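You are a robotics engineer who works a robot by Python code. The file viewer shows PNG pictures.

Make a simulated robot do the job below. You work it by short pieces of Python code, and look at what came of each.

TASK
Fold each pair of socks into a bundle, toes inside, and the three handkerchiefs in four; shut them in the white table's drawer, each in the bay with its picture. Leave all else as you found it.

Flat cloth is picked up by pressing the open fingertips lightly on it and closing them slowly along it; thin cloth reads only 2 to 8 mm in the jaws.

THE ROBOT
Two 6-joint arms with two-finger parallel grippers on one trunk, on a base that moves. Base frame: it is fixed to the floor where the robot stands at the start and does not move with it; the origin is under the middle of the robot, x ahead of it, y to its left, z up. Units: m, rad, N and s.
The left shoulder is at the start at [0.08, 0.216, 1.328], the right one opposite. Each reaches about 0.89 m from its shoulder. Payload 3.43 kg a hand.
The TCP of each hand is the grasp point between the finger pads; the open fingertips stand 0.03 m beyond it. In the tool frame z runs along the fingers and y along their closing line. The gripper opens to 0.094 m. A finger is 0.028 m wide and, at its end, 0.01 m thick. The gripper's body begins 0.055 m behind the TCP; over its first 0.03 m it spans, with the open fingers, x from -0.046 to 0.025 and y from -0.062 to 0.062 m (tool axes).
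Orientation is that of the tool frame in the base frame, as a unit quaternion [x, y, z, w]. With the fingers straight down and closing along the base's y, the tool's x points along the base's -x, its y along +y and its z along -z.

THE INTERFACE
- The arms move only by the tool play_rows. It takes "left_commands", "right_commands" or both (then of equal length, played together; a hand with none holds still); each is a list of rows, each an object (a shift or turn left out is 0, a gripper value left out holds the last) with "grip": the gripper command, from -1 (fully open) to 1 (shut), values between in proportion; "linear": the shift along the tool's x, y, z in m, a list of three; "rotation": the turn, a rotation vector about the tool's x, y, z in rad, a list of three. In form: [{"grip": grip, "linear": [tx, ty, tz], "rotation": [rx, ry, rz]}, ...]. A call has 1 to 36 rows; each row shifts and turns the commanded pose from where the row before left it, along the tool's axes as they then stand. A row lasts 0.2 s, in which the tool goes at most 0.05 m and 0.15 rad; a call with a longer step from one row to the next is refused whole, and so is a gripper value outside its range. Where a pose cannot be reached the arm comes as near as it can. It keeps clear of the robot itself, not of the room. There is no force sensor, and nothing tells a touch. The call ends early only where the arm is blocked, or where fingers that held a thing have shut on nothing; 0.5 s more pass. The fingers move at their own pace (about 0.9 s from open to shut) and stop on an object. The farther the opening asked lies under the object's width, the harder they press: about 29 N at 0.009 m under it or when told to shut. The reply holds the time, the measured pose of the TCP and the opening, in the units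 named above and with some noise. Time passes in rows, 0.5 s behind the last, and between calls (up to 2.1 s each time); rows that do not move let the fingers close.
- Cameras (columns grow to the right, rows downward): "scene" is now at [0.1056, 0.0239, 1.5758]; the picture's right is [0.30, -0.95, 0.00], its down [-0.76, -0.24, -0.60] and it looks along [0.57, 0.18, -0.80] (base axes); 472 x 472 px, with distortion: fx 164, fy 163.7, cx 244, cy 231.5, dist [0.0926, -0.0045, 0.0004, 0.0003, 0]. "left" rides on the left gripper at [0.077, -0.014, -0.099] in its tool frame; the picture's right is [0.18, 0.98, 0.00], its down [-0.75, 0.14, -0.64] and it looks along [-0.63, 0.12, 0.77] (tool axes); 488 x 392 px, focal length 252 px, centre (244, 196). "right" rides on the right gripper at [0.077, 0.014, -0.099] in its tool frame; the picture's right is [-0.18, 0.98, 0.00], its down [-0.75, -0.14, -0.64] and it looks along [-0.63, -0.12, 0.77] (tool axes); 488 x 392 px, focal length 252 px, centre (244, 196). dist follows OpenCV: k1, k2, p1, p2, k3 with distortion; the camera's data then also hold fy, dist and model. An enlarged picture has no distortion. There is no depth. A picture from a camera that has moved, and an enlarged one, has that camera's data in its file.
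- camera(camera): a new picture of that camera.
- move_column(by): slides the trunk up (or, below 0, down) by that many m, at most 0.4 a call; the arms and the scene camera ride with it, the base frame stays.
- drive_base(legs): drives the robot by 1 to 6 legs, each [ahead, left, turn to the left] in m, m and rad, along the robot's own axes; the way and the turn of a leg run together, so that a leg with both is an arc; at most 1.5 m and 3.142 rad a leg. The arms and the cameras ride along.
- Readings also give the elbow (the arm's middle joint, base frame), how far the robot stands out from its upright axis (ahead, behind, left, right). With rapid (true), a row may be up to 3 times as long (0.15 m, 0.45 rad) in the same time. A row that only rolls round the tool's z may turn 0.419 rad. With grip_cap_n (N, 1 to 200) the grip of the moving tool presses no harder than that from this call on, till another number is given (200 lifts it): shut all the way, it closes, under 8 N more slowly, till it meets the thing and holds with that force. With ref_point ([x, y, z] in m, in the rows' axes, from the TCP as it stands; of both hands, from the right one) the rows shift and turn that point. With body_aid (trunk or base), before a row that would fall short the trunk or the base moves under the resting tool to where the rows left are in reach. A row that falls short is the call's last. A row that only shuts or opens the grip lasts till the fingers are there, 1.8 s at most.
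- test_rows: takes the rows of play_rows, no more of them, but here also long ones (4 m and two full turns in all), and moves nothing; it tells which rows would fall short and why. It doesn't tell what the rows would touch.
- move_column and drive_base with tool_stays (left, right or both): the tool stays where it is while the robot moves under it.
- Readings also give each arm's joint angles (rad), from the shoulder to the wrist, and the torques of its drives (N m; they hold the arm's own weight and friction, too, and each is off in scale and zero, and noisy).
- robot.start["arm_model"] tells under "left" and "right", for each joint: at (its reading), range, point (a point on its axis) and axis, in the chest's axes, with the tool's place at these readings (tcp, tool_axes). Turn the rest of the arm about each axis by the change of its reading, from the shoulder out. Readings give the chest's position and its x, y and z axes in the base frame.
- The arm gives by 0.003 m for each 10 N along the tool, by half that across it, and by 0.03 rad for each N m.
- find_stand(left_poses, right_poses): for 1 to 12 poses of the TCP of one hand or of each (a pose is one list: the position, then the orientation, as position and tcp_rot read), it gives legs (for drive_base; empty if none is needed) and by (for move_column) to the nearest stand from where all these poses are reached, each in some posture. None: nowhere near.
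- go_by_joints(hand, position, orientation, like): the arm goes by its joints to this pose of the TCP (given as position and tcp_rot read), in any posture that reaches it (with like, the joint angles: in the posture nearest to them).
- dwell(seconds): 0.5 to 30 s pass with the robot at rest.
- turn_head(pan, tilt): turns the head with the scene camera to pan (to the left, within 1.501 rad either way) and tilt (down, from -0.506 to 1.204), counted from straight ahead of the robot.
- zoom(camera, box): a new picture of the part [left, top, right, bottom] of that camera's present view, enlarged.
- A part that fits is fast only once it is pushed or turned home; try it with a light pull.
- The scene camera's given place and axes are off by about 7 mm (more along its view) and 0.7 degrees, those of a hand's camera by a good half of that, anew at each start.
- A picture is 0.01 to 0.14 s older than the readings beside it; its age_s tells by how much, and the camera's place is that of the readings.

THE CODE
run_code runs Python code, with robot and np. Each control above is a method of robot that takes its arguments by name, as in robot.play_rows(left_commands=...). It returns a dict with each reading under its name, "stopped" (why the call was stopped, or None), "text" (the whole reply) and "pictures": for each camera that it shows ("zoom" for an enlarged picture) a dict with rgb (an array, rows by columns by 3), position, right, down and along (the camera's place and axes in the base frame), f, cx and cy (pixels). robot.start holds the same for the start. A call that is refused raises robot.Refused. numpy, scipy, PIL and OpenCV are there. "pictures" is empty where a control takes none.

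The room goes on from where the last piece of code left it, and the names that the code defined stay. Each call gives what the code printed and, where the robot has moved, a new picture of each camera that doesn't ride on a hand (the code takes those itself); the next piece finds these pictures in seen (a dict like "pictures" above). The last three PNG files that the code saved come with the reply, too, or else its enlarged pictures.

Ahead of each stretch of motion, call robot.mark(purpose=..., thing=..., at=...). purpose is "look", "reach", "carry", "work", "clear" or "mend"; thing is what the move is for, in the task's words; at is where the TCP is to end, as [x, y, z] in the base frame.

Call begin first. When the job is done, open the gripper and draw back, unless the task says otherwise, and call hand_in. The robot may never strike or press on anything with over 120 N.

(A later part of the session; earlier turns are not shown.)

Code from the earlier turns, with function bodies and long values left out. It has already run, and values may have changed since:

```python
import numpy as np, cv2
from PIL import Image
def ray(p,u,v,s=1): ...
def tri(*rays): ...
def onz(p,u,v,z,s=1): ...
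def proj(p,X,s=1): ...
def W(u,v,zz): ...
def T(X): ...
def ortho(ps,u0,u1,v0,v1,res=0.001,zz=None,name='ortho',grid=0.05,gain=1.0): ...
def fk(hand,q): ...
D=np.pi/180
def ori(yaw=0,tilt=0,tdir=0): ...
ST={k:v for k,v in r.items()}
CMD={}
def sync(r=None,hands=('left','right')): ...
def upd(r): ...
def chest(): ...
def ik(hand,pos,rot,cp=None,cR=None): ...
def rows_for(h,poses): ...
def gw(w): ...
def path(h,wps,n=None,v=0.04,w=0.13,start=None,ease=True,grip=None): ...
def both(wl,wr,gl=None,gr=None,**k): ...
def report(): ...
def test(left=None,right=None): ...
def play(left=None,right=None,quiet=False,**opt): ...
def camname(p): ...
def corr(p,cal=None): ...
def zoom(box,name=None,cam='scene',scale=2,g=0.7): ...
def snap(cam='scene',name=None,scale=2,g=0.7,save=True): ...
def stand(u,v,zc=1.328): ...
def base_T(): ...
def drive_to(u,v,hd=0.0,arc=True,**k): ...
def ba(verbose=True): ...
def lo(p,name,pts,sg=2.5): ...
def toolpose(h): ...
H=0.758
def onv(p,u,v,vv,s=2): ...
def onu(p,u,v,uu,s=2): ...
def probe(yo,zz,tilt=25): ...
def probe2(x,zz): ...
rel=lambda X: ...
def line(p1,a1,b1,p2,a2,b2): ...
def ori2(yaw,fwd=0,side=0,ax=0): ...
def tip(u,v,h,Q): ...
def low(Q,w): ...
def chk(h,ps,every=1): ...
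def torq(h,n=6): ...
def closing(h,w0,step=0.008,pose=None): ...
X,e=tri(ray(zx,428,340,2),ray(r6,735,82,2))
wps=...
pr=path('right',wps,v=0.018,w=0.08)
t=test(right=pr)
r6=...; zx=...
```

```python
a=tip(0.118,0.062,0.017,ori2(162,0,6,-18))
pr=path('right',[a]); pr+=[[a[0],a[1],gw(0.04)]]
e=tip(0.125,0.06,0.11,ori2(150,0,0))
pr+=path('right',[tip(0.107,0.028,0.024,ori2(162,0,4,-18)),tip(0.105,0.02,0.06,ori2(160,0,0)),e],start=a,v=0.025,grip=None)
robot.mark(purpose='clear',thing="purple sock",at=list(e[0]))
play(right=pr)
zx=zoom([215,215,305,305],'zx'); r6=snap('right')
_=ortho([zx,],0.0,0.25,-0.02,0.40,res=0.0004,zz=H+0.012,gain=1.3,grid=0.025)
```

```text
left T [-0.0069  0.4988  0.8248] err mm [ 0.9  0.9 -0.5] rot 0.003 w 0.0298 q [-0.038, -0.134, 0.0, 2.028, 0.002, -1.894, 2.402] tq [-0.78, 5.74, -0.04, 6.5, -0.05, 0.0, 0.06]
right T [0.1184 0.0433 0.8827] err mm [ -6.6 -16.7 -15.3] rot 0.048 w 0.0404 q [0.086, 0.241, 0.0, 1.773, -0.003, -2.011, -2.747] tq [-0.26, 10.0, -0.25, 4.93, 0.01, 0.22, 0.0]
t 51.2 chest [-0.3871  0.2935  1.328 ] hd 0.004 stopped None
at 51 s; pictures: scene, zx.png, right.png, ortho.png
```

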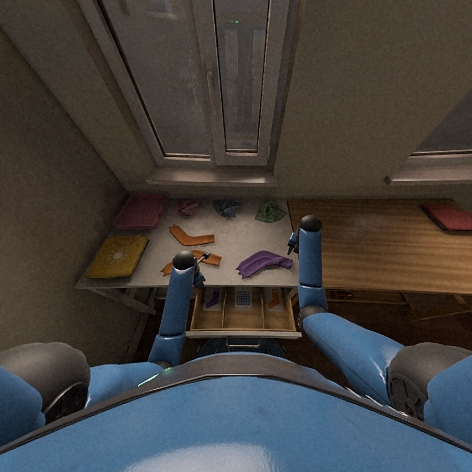

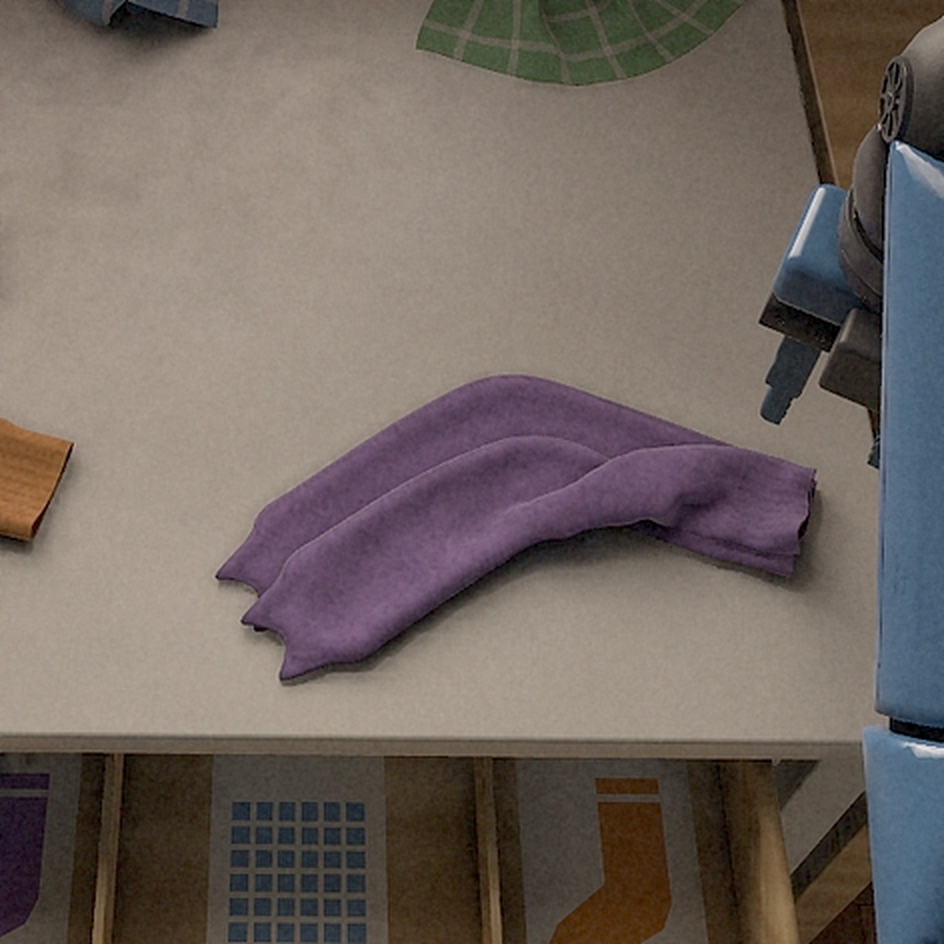

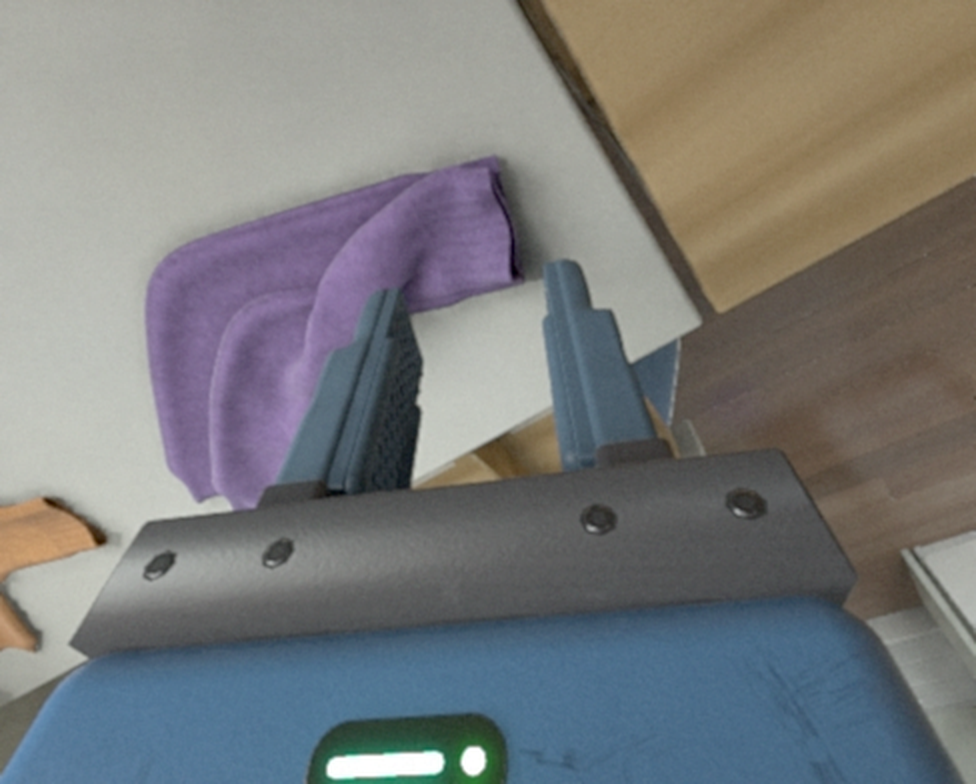

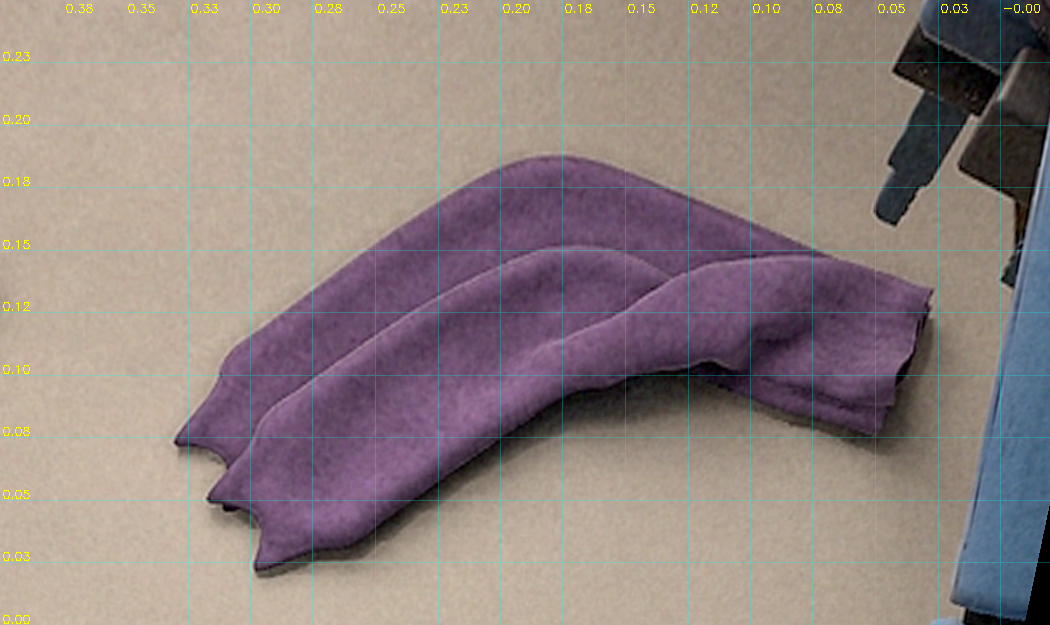

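```python
sync(hands=('right',))
def play(left=None,right=None,quiet=False,check=True,**opt):
    n=max(len(left or []),len(right or [])); PS={}
    for h,ps in (('left',left),('right',right)):
        if ps: PS[h]=list(ps)+[[ps[-1][0],ps[-1][1],None]]*(n-len(ps))
    if check:
        idx=list(range(n)) if n<=36 else np.linspace(0,n-1,36).round().astype(int)
        t=robot.test_rows(**{h+'_commands':rows_for(h,[ps[i] for i in idx]) for h,ps in PS.items()})
        if 'every row' not in t['text']: print(n,t['text']); raise RuntimeError('not in reach; nothing moved')
    for i in range(0,n,36):
        kw={h+'_commands':rows_for(h,ps[i:i+36]) for h,ps in PS.items()}
        r=upd(robot.play_rows(**kw,**opt))
        for h,ps in PS.items(): x=ps[i:i+36][-1]; CMD[h]=(np.array(x[0],float),x[1])
        bad=[h for h in PS if np.linalg.norm(np.array(r[h+'_position'])-CMD[h][0])>0.008]
        if r['stopped'] or bad:
            print('STOPPED',r['text'][:600]); report(); sync(hands=list(PS)); raise RuntimeError('stopped')
    if not quiet: report()
    return r
def ramp(ps,w0,w1):
    for i,x in enumerate(ps): x[2]=gw(w0+(w1-w0)*(i+1)/len(ps))
    return ps
dirv=lambda a: np.array([np.cos(a*D),np.sin(a*D)])
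c=np.array([0.108,0.237]); Q=ori(123)
h1=tip(*c,0.04,Q); h2=tip(*c,0.002,Q); c2=c+0.0145*dirv(33); h3=tip(*c2,0.002,Q)
pr=path('right',[tip(0.112,0.17,0.07,ori(130)),h1],grip=-1)+path('right',[h2],start=h1,v=0.015)
robot.mark(purpose='mend',thing="purple socks",at=list(h3[0]))
play(right=pr)
r6=snap('right','right0')
pr=ramp(path('right',[h3],n=5,ease=False),0.094,0.060)
play(right=pr)
zx=zoom([215,215,305,305],'zx'); r6=snap('right')
```

```text
left T [-0.007   0.499   0.8247] err mm [ 0.8  1.  -0.6] rot 0.003 w 0.0298 q [-0.038, -0.134, 0.0, 2.028, 0.002, -1.894, 2.402] tq [-0.83, 5.83, -0.11, 6.42, -0.05, -0.01, 0.04]
right T [0.1081 0.2373 0.7913] err mm [0.1 0.3 1.3] rot 0.004 w 0.094 q [-0.361, 0.246, 0.0, 1.475, 0.0, -1.721, -1.785] tq [-0.71, 9.49, -0.18, 4.88, -0.05, 0.14, 0.08]
t 53.9 chest [-0.3872  0.2937  1.3281] hd 0.004 stopped None
left T [-0.0069  0.4991  0.8247] err mm [ 0.9  1.1 -0.6] rot 0.003 w 0.0298 q [-0.038, -0.134, 0.0, 2.028, 0.002, -1.894, 2.402] tq [-0.79, 5.75, -0.06, 6.37, -0.05, 0.03, 0.05]
right T [0.1198 0.2452 0.7912] err mm [-0.4  0.3  1.2] rot 0.005 w 0.0598 q [-0.368, 0.284, 0.0, 1.421, 0.0, -1.702, -1.777] tq [-0.44, 10.38, -0.13, 4.5, -0.03, 0.29, 0.05]
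t 55.2 chest [-0.3872  0.2938  1.3281] hd 0.004 stopped None
at 55 s; pictures: scene, right0.png, zx.png, right.png
```

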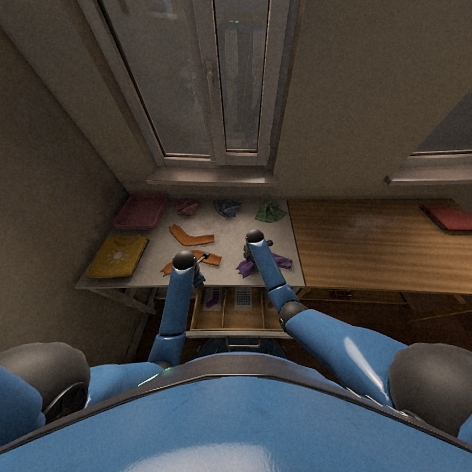

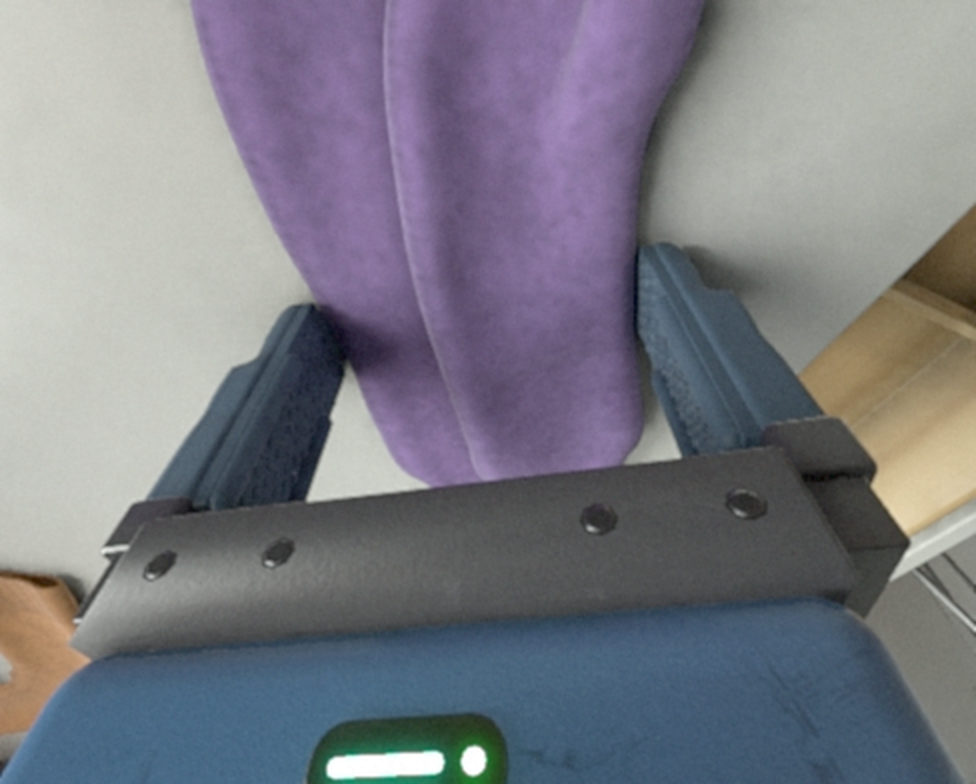

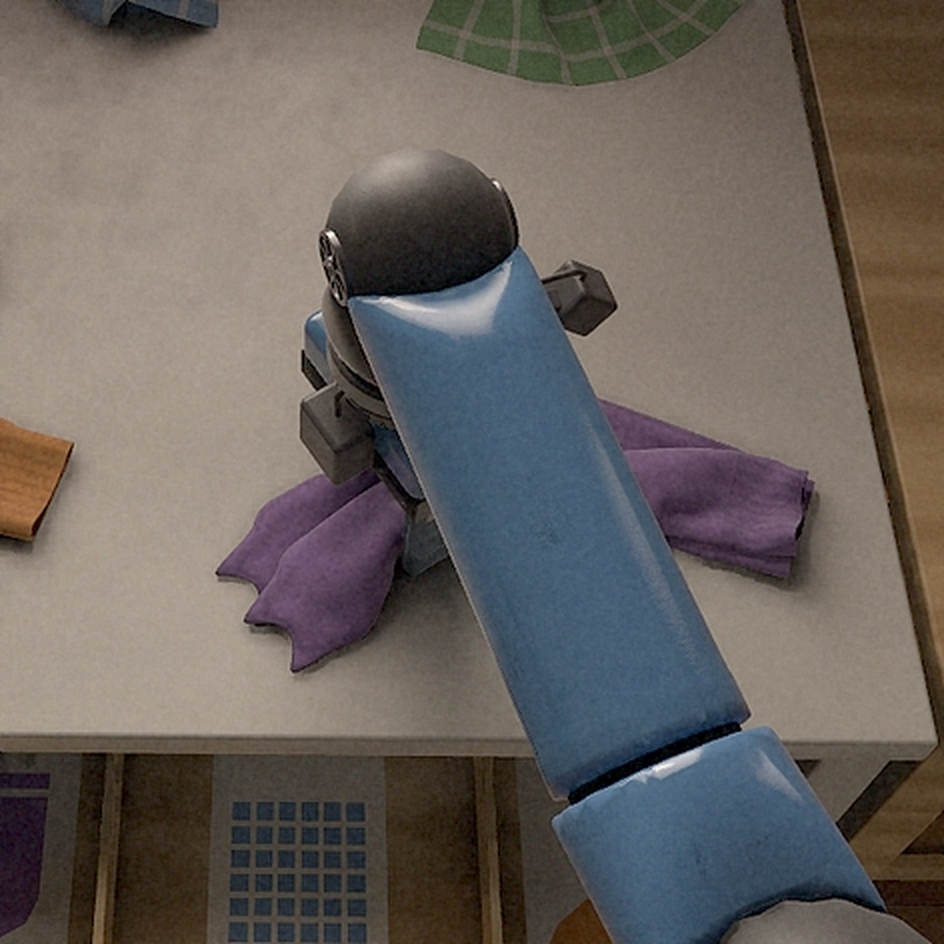

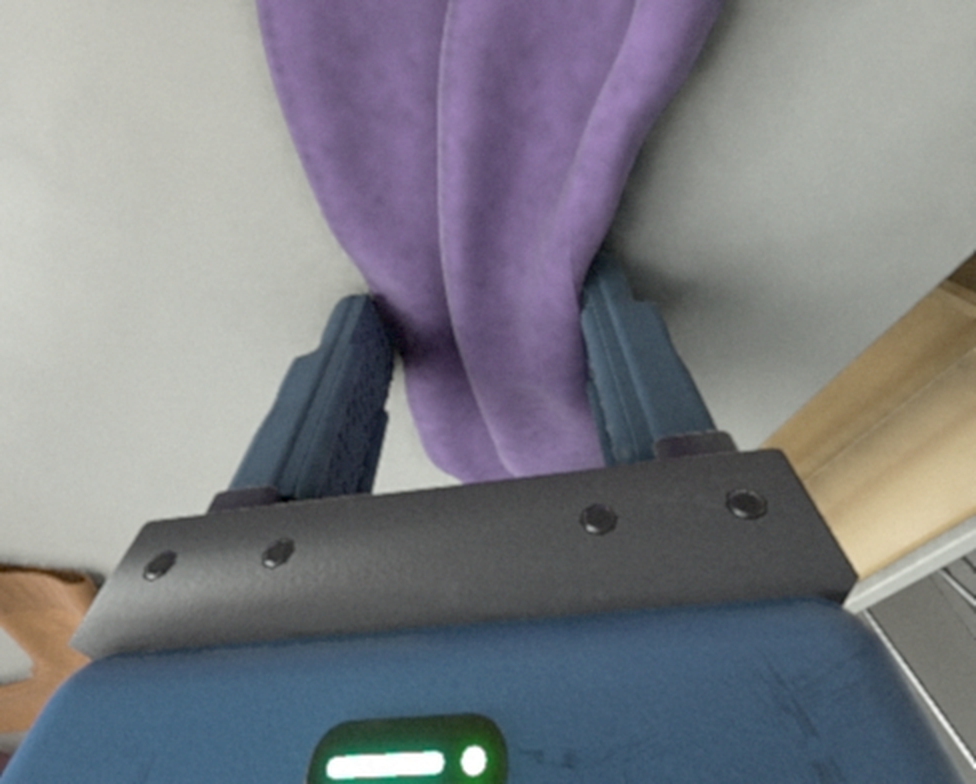

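```python
o=tip(*c,0.004,ori(123))
pr=ramp(path('right',[o],n=2,ease=False),0.06,0.094)
e=tip(0.10,-0.04,0.09,ori2(115,12,0))
pr+=path('right',[tip(0.108,0.23,0.05,ori(123)),tip(0.105,0.12,0.085,ori2(120,8,0)),e],start=o)
hv=tip(0.045,0.29,0.06,ori(36))
pl=[[*CMD['left'],None]]*4+path('left',[hv],grip=gw(0.036))
robot.mark(purpose='mend',thing="purple socks",at=list(hv[0]))
play(pl,pr)
zx=zoom([215,215,305,305],'zx'); l6=snap('left')
_=ortho([zx,],0.0,0.25,-0.02,0.40,res=0.0004,zz=H+0.010,gain=1.3,grid=0.02)
```

```text
left T [0.0462 0.2911 0.8472] err mm [ 1.2  1.1 -0.8] rot 0.004 w 0.0358 q [-0.555, 0.19, 0.0, 1.728, 0.003, -1.918, 1.18] tq [-1.02, 12.2, -0.06, 6.29, 0.02, -0.08, 0.03]
right T [ 0.094  -0.0404  0.8771] err mm [ 0.2 -0.4 -0.2] rot 0.006 w 0.0938 q [0.326, 0.106, 0.0, 1.918, 0.07, -1.829, -2.306] tq [-0.14, 8.77, -0.12, 5.22, 0.06, 0.4, 0.02]
t 59.3 chest [-0.387   0.2937  1.328 ] hd 0.004 stopped None
at 59 s; pictures: scene, zx.png, left.png, ortho.png
```

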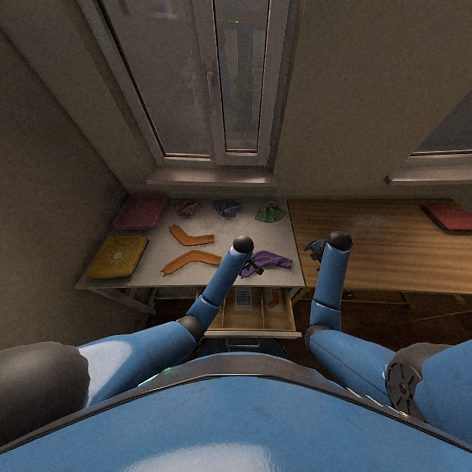

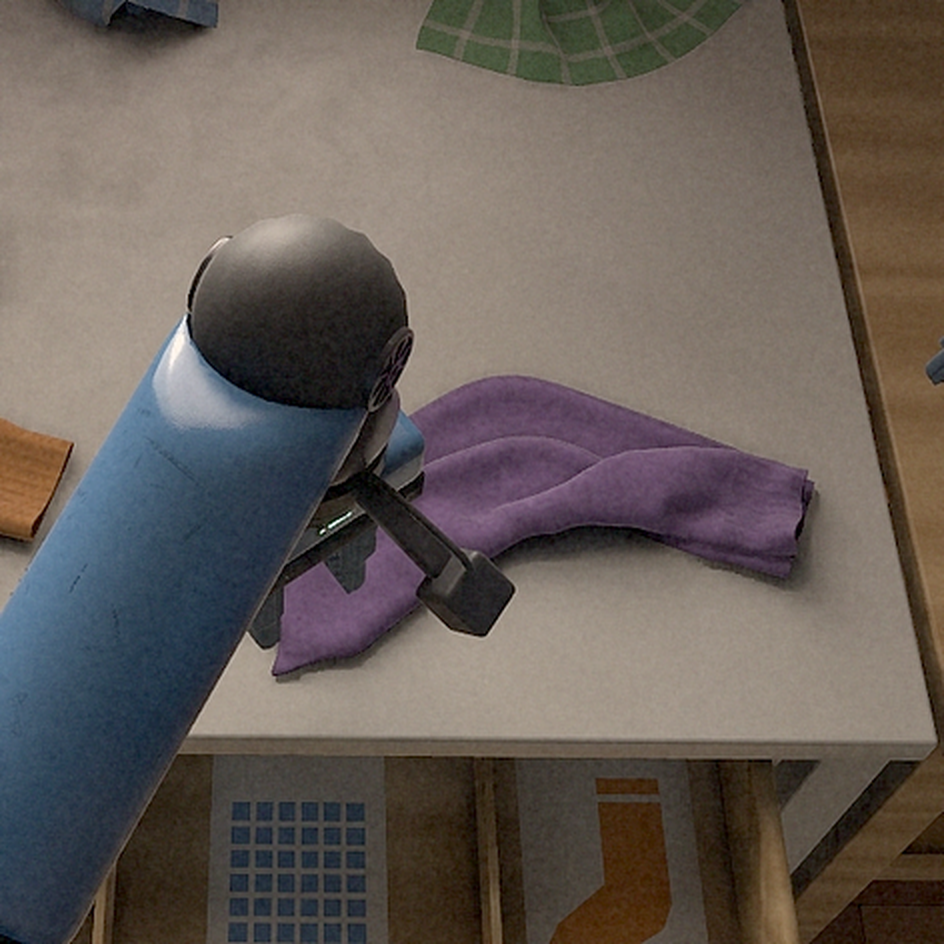

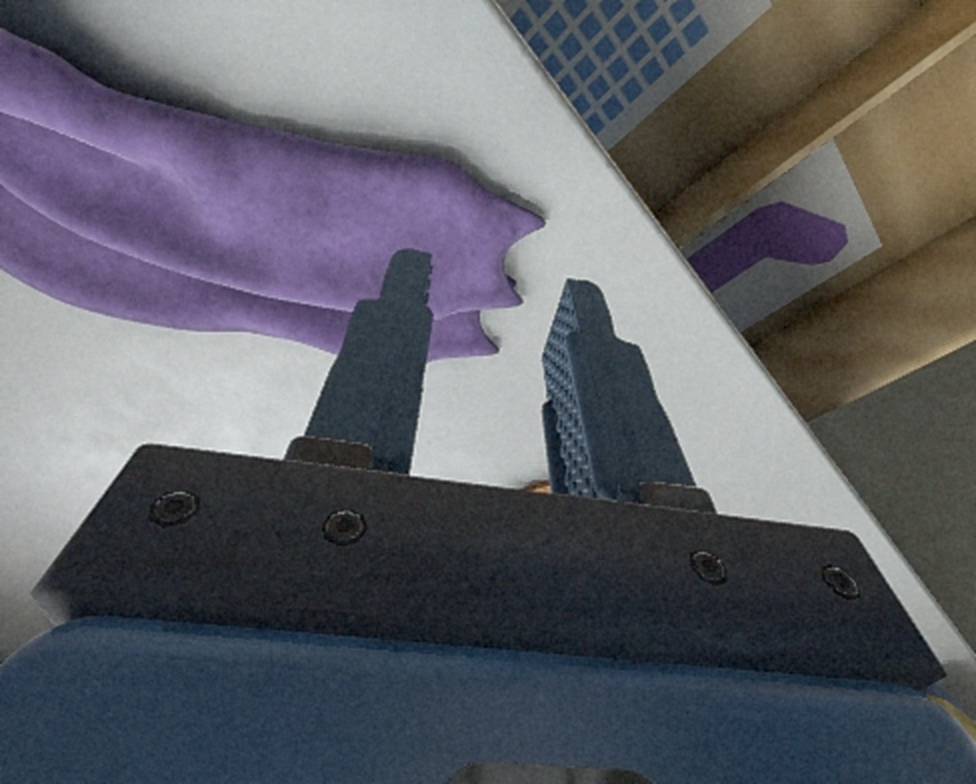

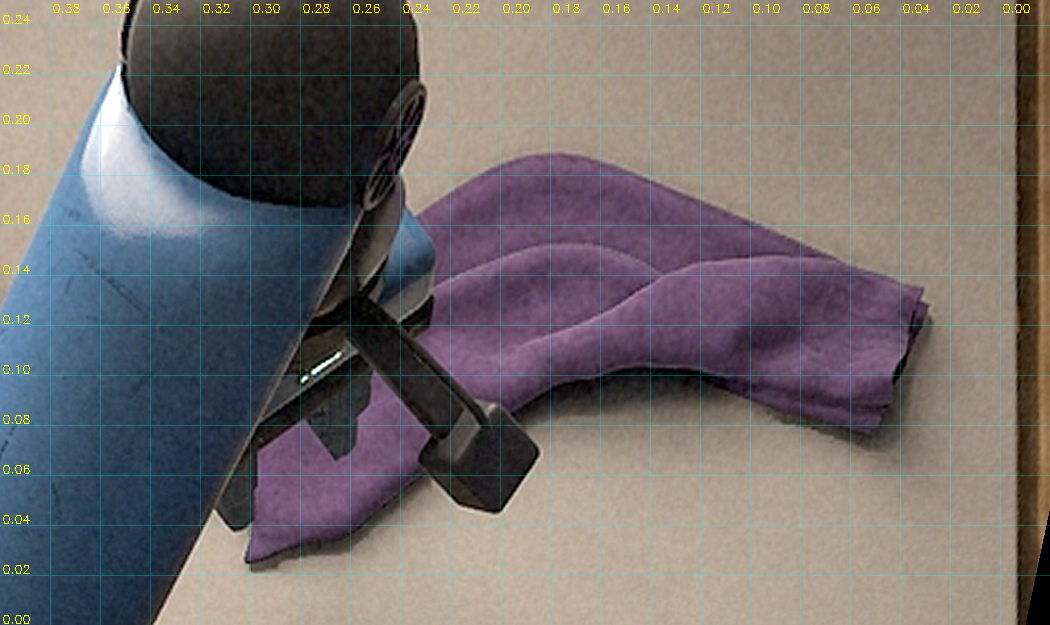

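```python
def omap(ps,u0,u1,v0,v1,h=0.0,res=0.0003,grid=0.02,marks=(),pts=(),name='ortho',gain=1.2):
    ortho(ps,u0,u1,v0,v1,res=res,zz=H+h,name=name,grid=grid,gain=gain)
    im=np.array(Image.open(name+'.png'))
    px=lambda u,v:(int(round((v1-v)/res)),int(round((u1-u)/res)))
    for (pos,Q),w in marks:
        for sy in (-1,1):
            c=[T(pos+Q.apply([sx*0.014,sy*(w/2+t),0.03])) for sx,t in ((-1,0),(1,0),(1,0.01),(-1,0.01))]
            cv2.polylines(im,[np.array([px(x[0],x[1]) for x in c])],True,(255,0,0),2)
    for q in pts: cv2.circle(im,px(q[0],q[1]),4,(0,255,0),-1)
    Image.fromarray(im).save(name+'.png')
    return lambda x,y:np.array([u1-y*res,v1-x*res])
g=tip(0.041,0.284,0.003,ori(36))
m=omap(l6,0.0,0.18,0.16,0.38,h=0.008,res=0.00025,marks=[(g,0.036)])
```

```text
at 59 s; pictures: ortho.png
```

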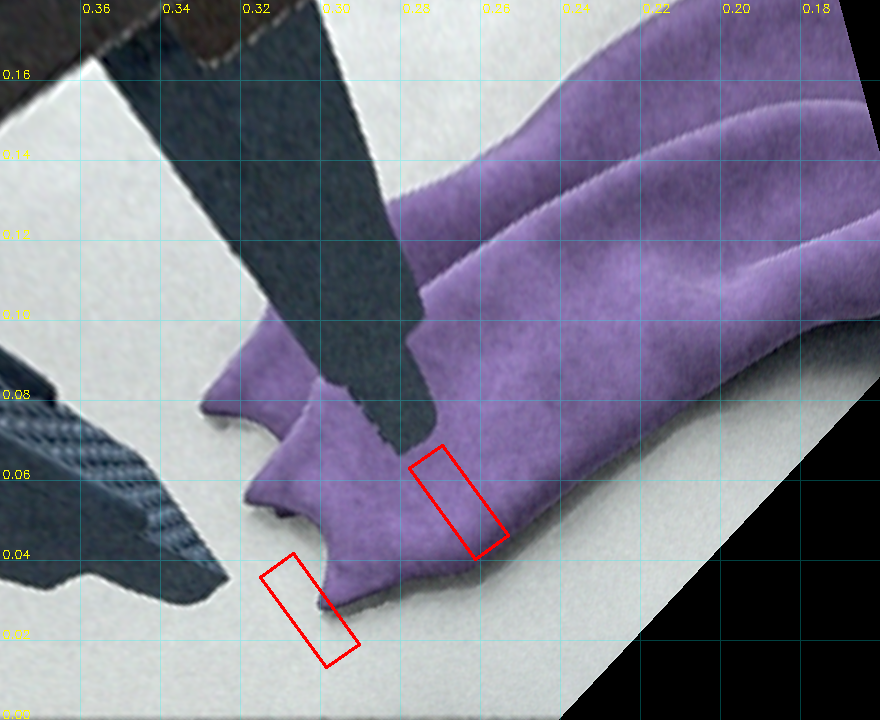

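```python
g=tip(0.0395,0.283,0.0025,ori(36))
pl=path('left',[tip(0.0395,0.283,0.02,ori(36)),g],v=0.015)+[[g[0],g[1],gw(0.02)],[g[0],g[1],1.0]]
play(pl,grip_cap_n=200)
l6=snap('left','left0')
if ST['left_width']>0.0015:
    wps=[tip(0.06,0.265,0.06,ori2(33,5,0)),tip(0.12,0.22,0.13,ori2(20,12,0)),tip(0.165,0.195,0.155,ori2(10,15,0))]
    play(path('left',wps,v=0.025))
    zx=zoom([215,205,305,295],'zx'); l6=snap('left'); r6=snap('right')
```

```text
left T [0.0416 0.2832 0.7927] err mm [2.1 0.2 2.2] rot 0.002 w 0.0024 q [-0.579, 0.169, 0.0, 1.583, 0.0, -1.751, 1.204] tq [-0.74, 8.56, -0.08, 4.54, -0.06, -0.29, 0.06]
right T [ 0.0937 -0.0404  0.8773] err mm [-0.1 -0.4 -0. ] rot 0.006 w 0.0938 q [0.326, 0.106, 0.0, 1.918, 0.07, -1.829, -2.306] tq [0.12, 8.46, 0.0, 5.43, 0.05, 0.37, 0.01]
t 66.5 chest [-0.3874  0.2936  1.328 ] hd 0.004 stopped None
left T [0.1593 0.1964 0.9419] err mm [ 2.1  1.4 -0.1] rot 0.004 w 0.0022 q [-0.651, 0.538, 0.0, 1.482, -0.159, -1.808, 0.77] tq [-0.84, 18.01, -0.14, 6.79, -0.21, 0.3, 0.1]
right T [ 0.0939 -0.0404  0.8772] err mm [ 0.1 -0.4 -0.1] rot 0.006 w 0.0938 q [0.326, 0.106, 0.0, 1.918, 0.07, -1.829, -2.306] tq [-0.16, 8.75, -0.24, 5.29, 0.02, 0.34, 0.02]
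t 69.0 chest [-0.3871  0.2937  1.328 ] hd 0.004 stopped None
at 69 s; pictures: scene, zx.png, left.png, right.png
```

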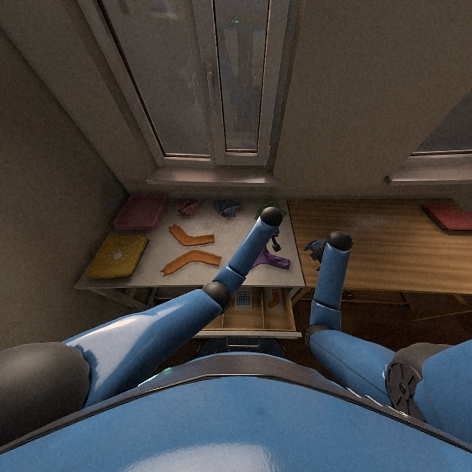

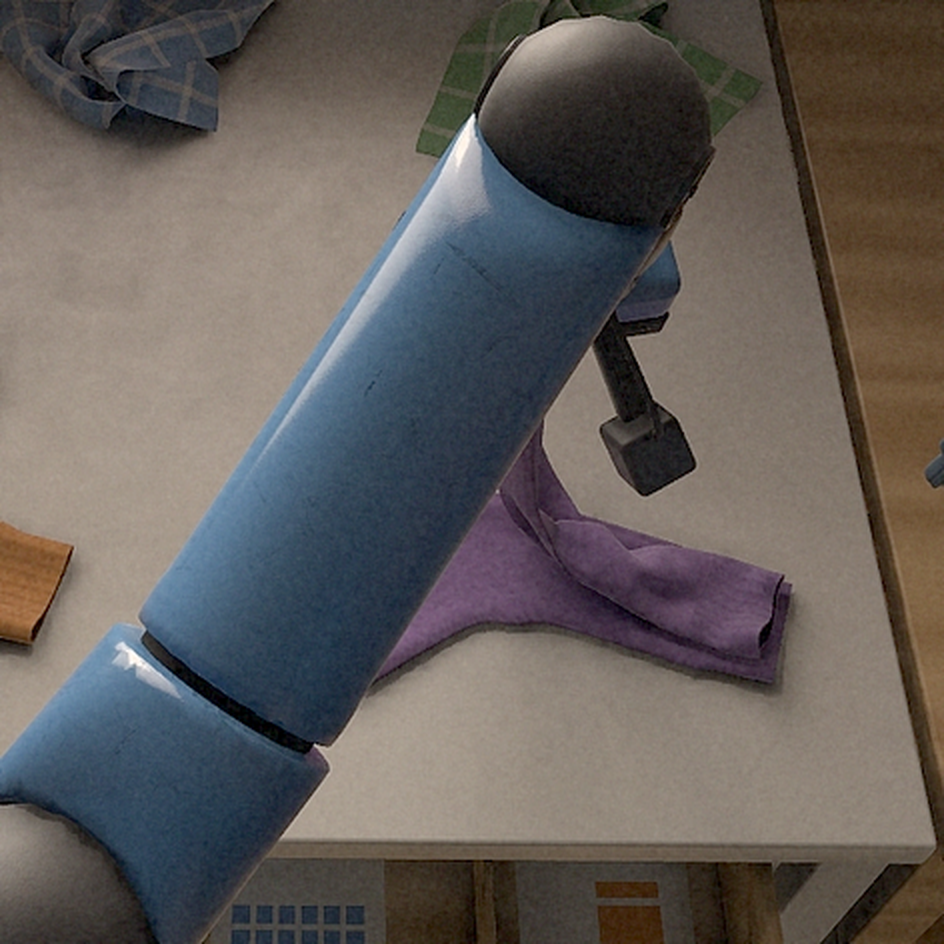

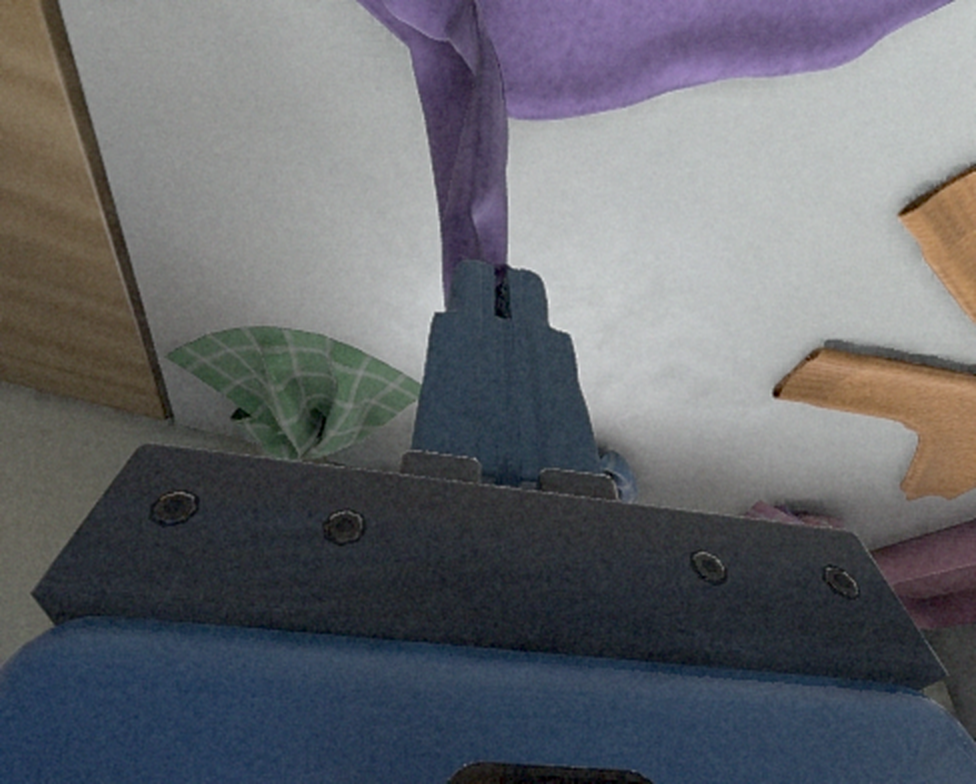

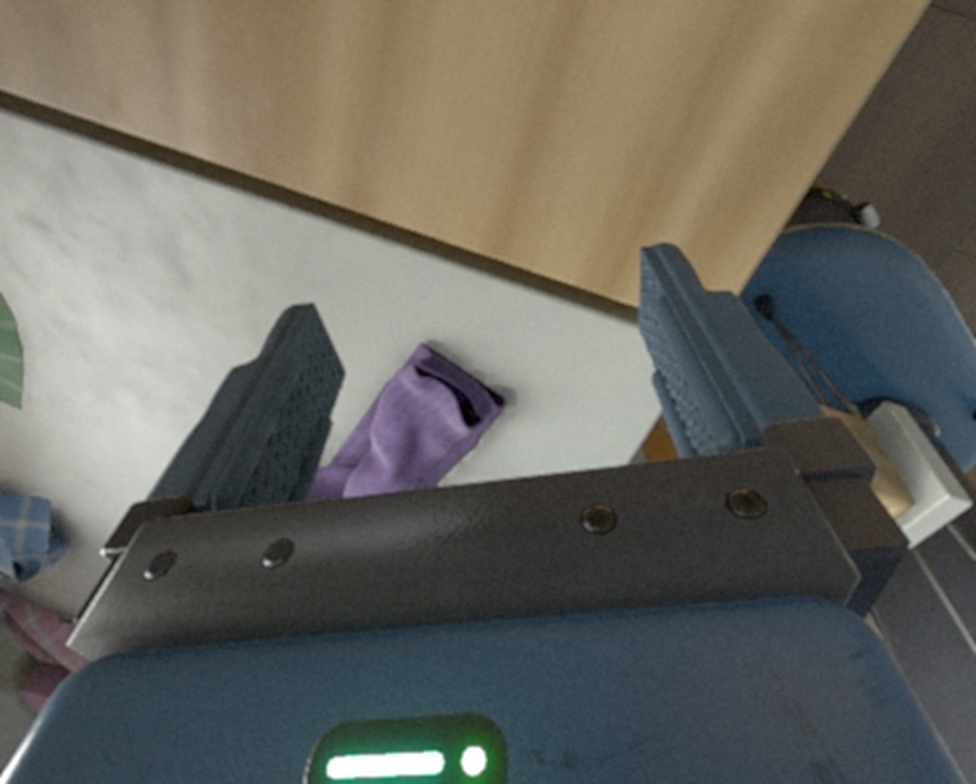

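```python
zx=zoom([248,238,296,286],'zx'); zy=zoom([140,0,320,145],'zy',cam='left')
m=omap(zx,0.04,0.24,0.0,0.26,h=0.012)
```

```text
at 69 s; pictures: zx.png, zy.png, ortho.png
```

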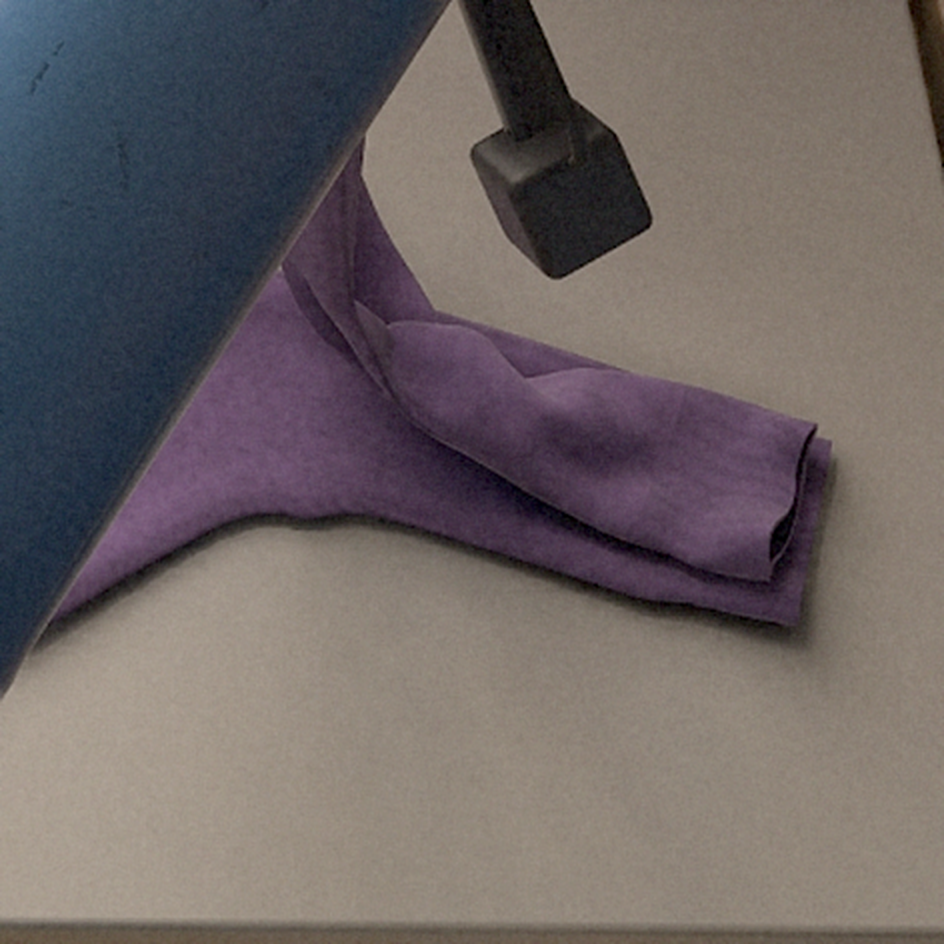

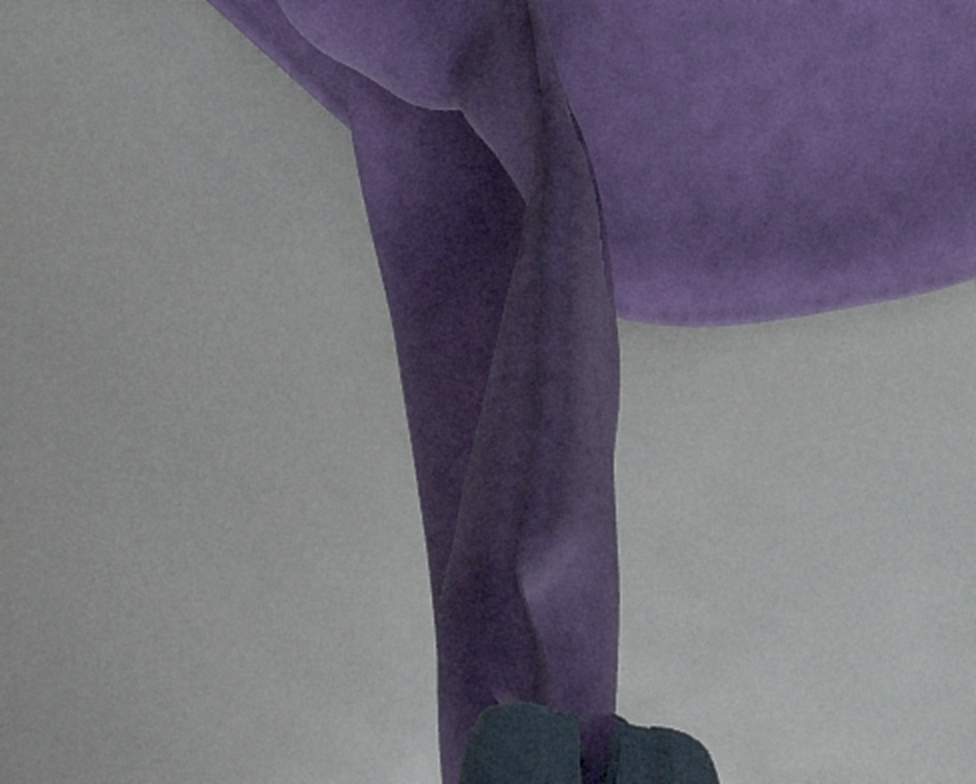

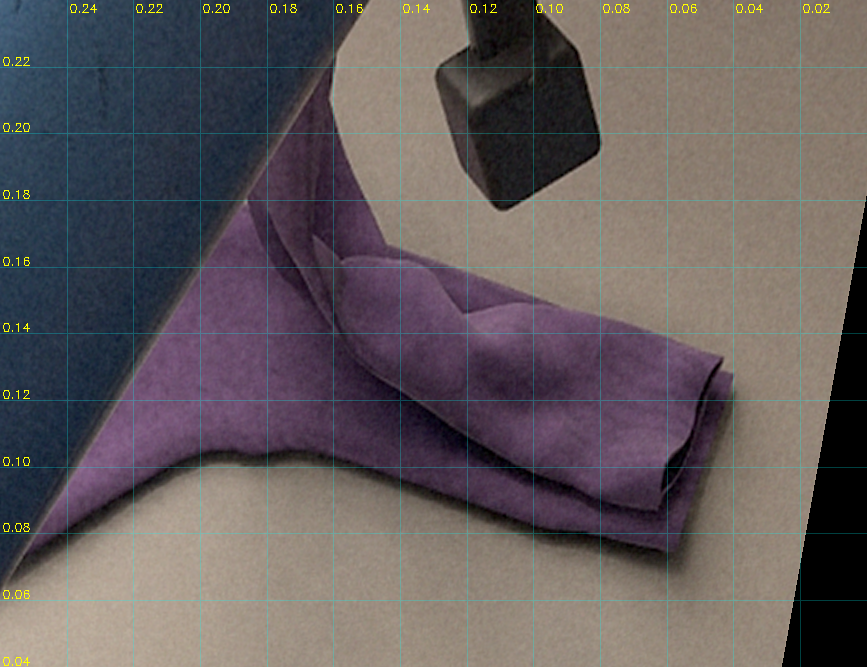

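```python
wps=[tip(0.155,0.228,0.12,ori2(14,10,0)),tip(0.122,0.262,0.07,ori2(26,4,0)),tip(0.078,0.286,0.018,ori2(36,0,0))]
play(path('left',wps,v=0.018))
l6=snap('left'); zx=zoom([215,215,305,305],'zx')
m=omap([zx],0.0,0.24,0.0,0.38,h=0.012,res=0.0004)
```

```text
left T [0.0796 0.2877 0.8057] err mm [ 1.6  1.7 -0.3] rot 0.007 w 0.0022 q [-0.522, 0.258, 0.0, 1.503, 0.003, -1.765, 1.145] tq [-0.92, 13.96, -0.12, 6.22, -0.02, 0.03, 0.03]
right T [ 0.094  -0.0404  0.8771] err mm [ 0.2 -0.4 -0.2] rot 0.006 w 0.0938 q [0.326, 0.106, 0.0, 1.918, 0.07, -1.829, -2.306] tq [-0.05, 8.29, -0.3, 5.54, 0.02, 0.4, 0.01]
t 72.3 chest [-0.3869  0.2936  1.328 ] hd 0.004 stopped None
at 72 s; pictures: scene, left.png, zx.png, ortho.png
```

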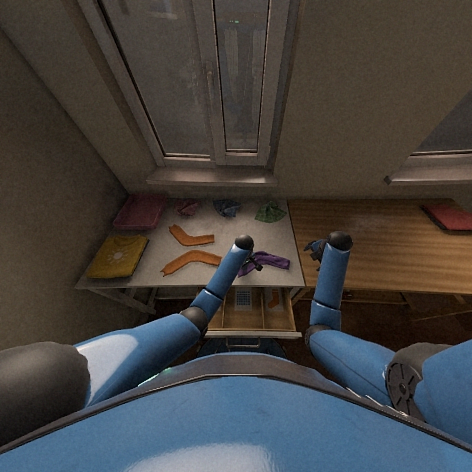

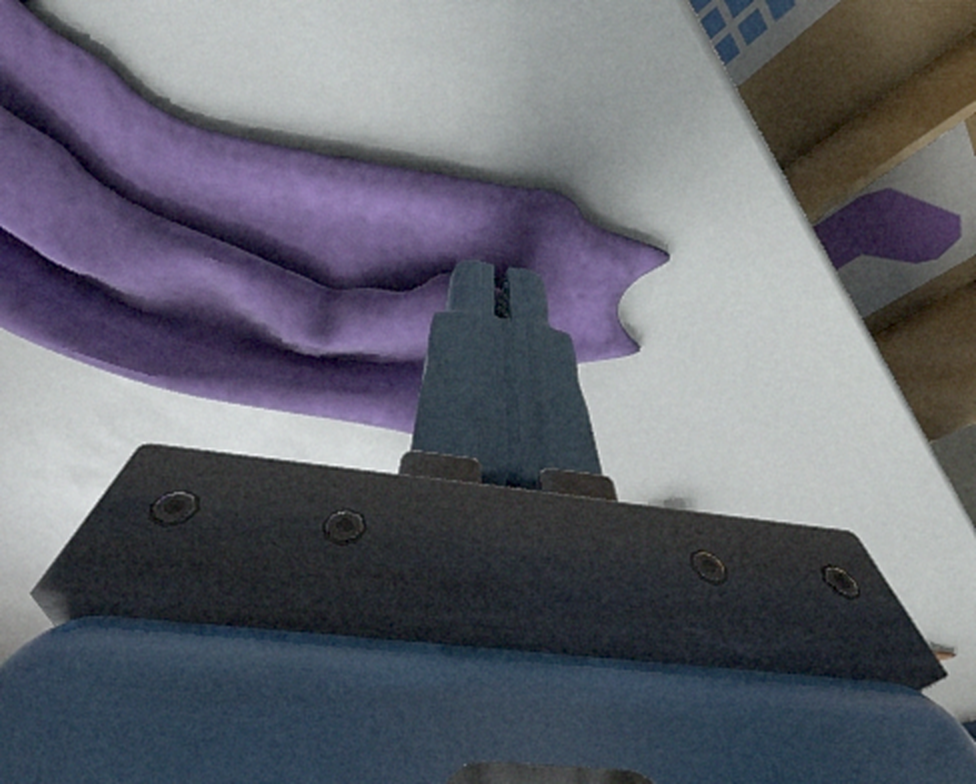

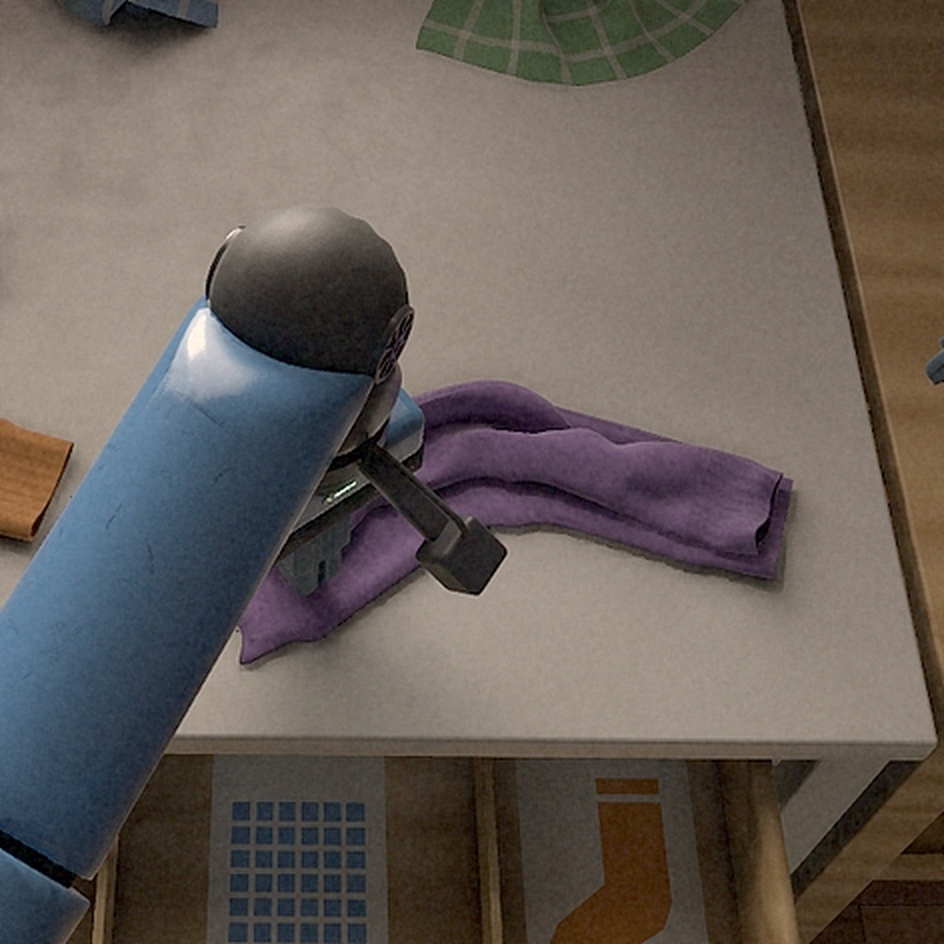

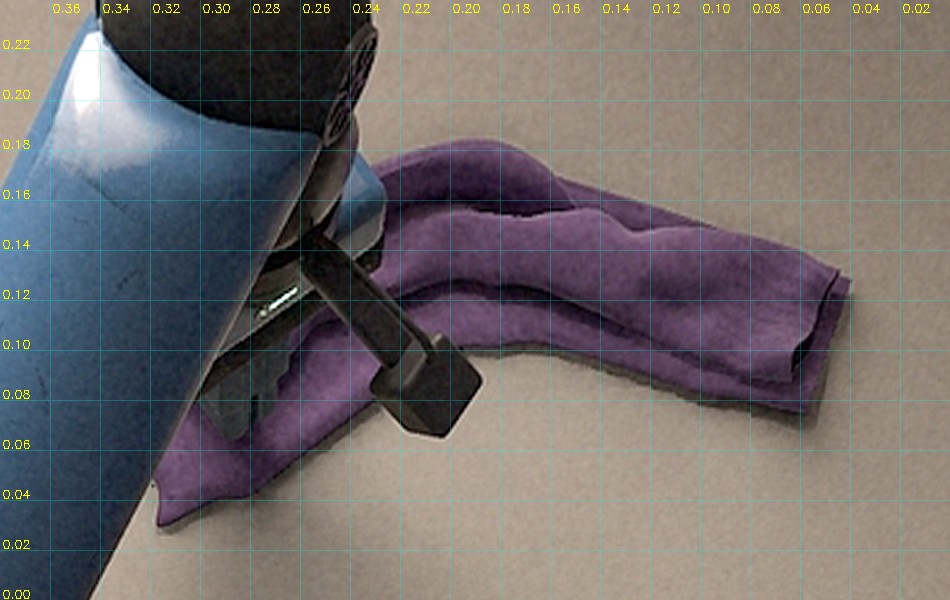

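```python
a=tip(0.056,0.284,0.016,ori(34))
pl=path('left',[tip(0.066,0.285,0.024,ori(35)),a],v=0.012)+[[a[0],a[1],gw(0.036)]]
e=tip(0.13,0.56,0.11,ori2(10,12,0))
pl+=path('left',[tip(0.054,0.29,0.05,ori(34)),tip(0.08,0.38,0.095,ori2(24,8,0)),e],start=a)
robot.mark(purpose='clear',thing="purple socks",at=list(e[0]))
play(pl)
zx=zoom([220,225,305,310],'zx')
m=omap([zx],0.0,0.24,0.0,0.38,h=0.012,res=0.0004)
```

```text
left T [0.1251 0.5612 0.8964] err mm [ 1.3  1.2 -0.9] rot 0.001 w 0.0362 q [0.127, 0.169, 0.0, 1.902, 0.03, -1.862, 0.054] tq [-0.93, 11.53, -0.02, 6.6, -0.1, 0.28, 0.09]
right T [ 0.0939 -0.0405  0.8771] err mm [ 0.1 -0.5 -0.2] rot 0.006 w 0.0938 q [0.326, 0.106, 0.0, 1.918, 0.07, -1.829, -2.306] tq [-0.1, 8.6, -0.24, 5.19, 0.02, 0.35, 0.03]
t 76.3 chest [-0.3871  0.2936  1.328 ] hd 0.004 stopped None
at 76 s; pictures: scene, zx.png, ortho.png
```

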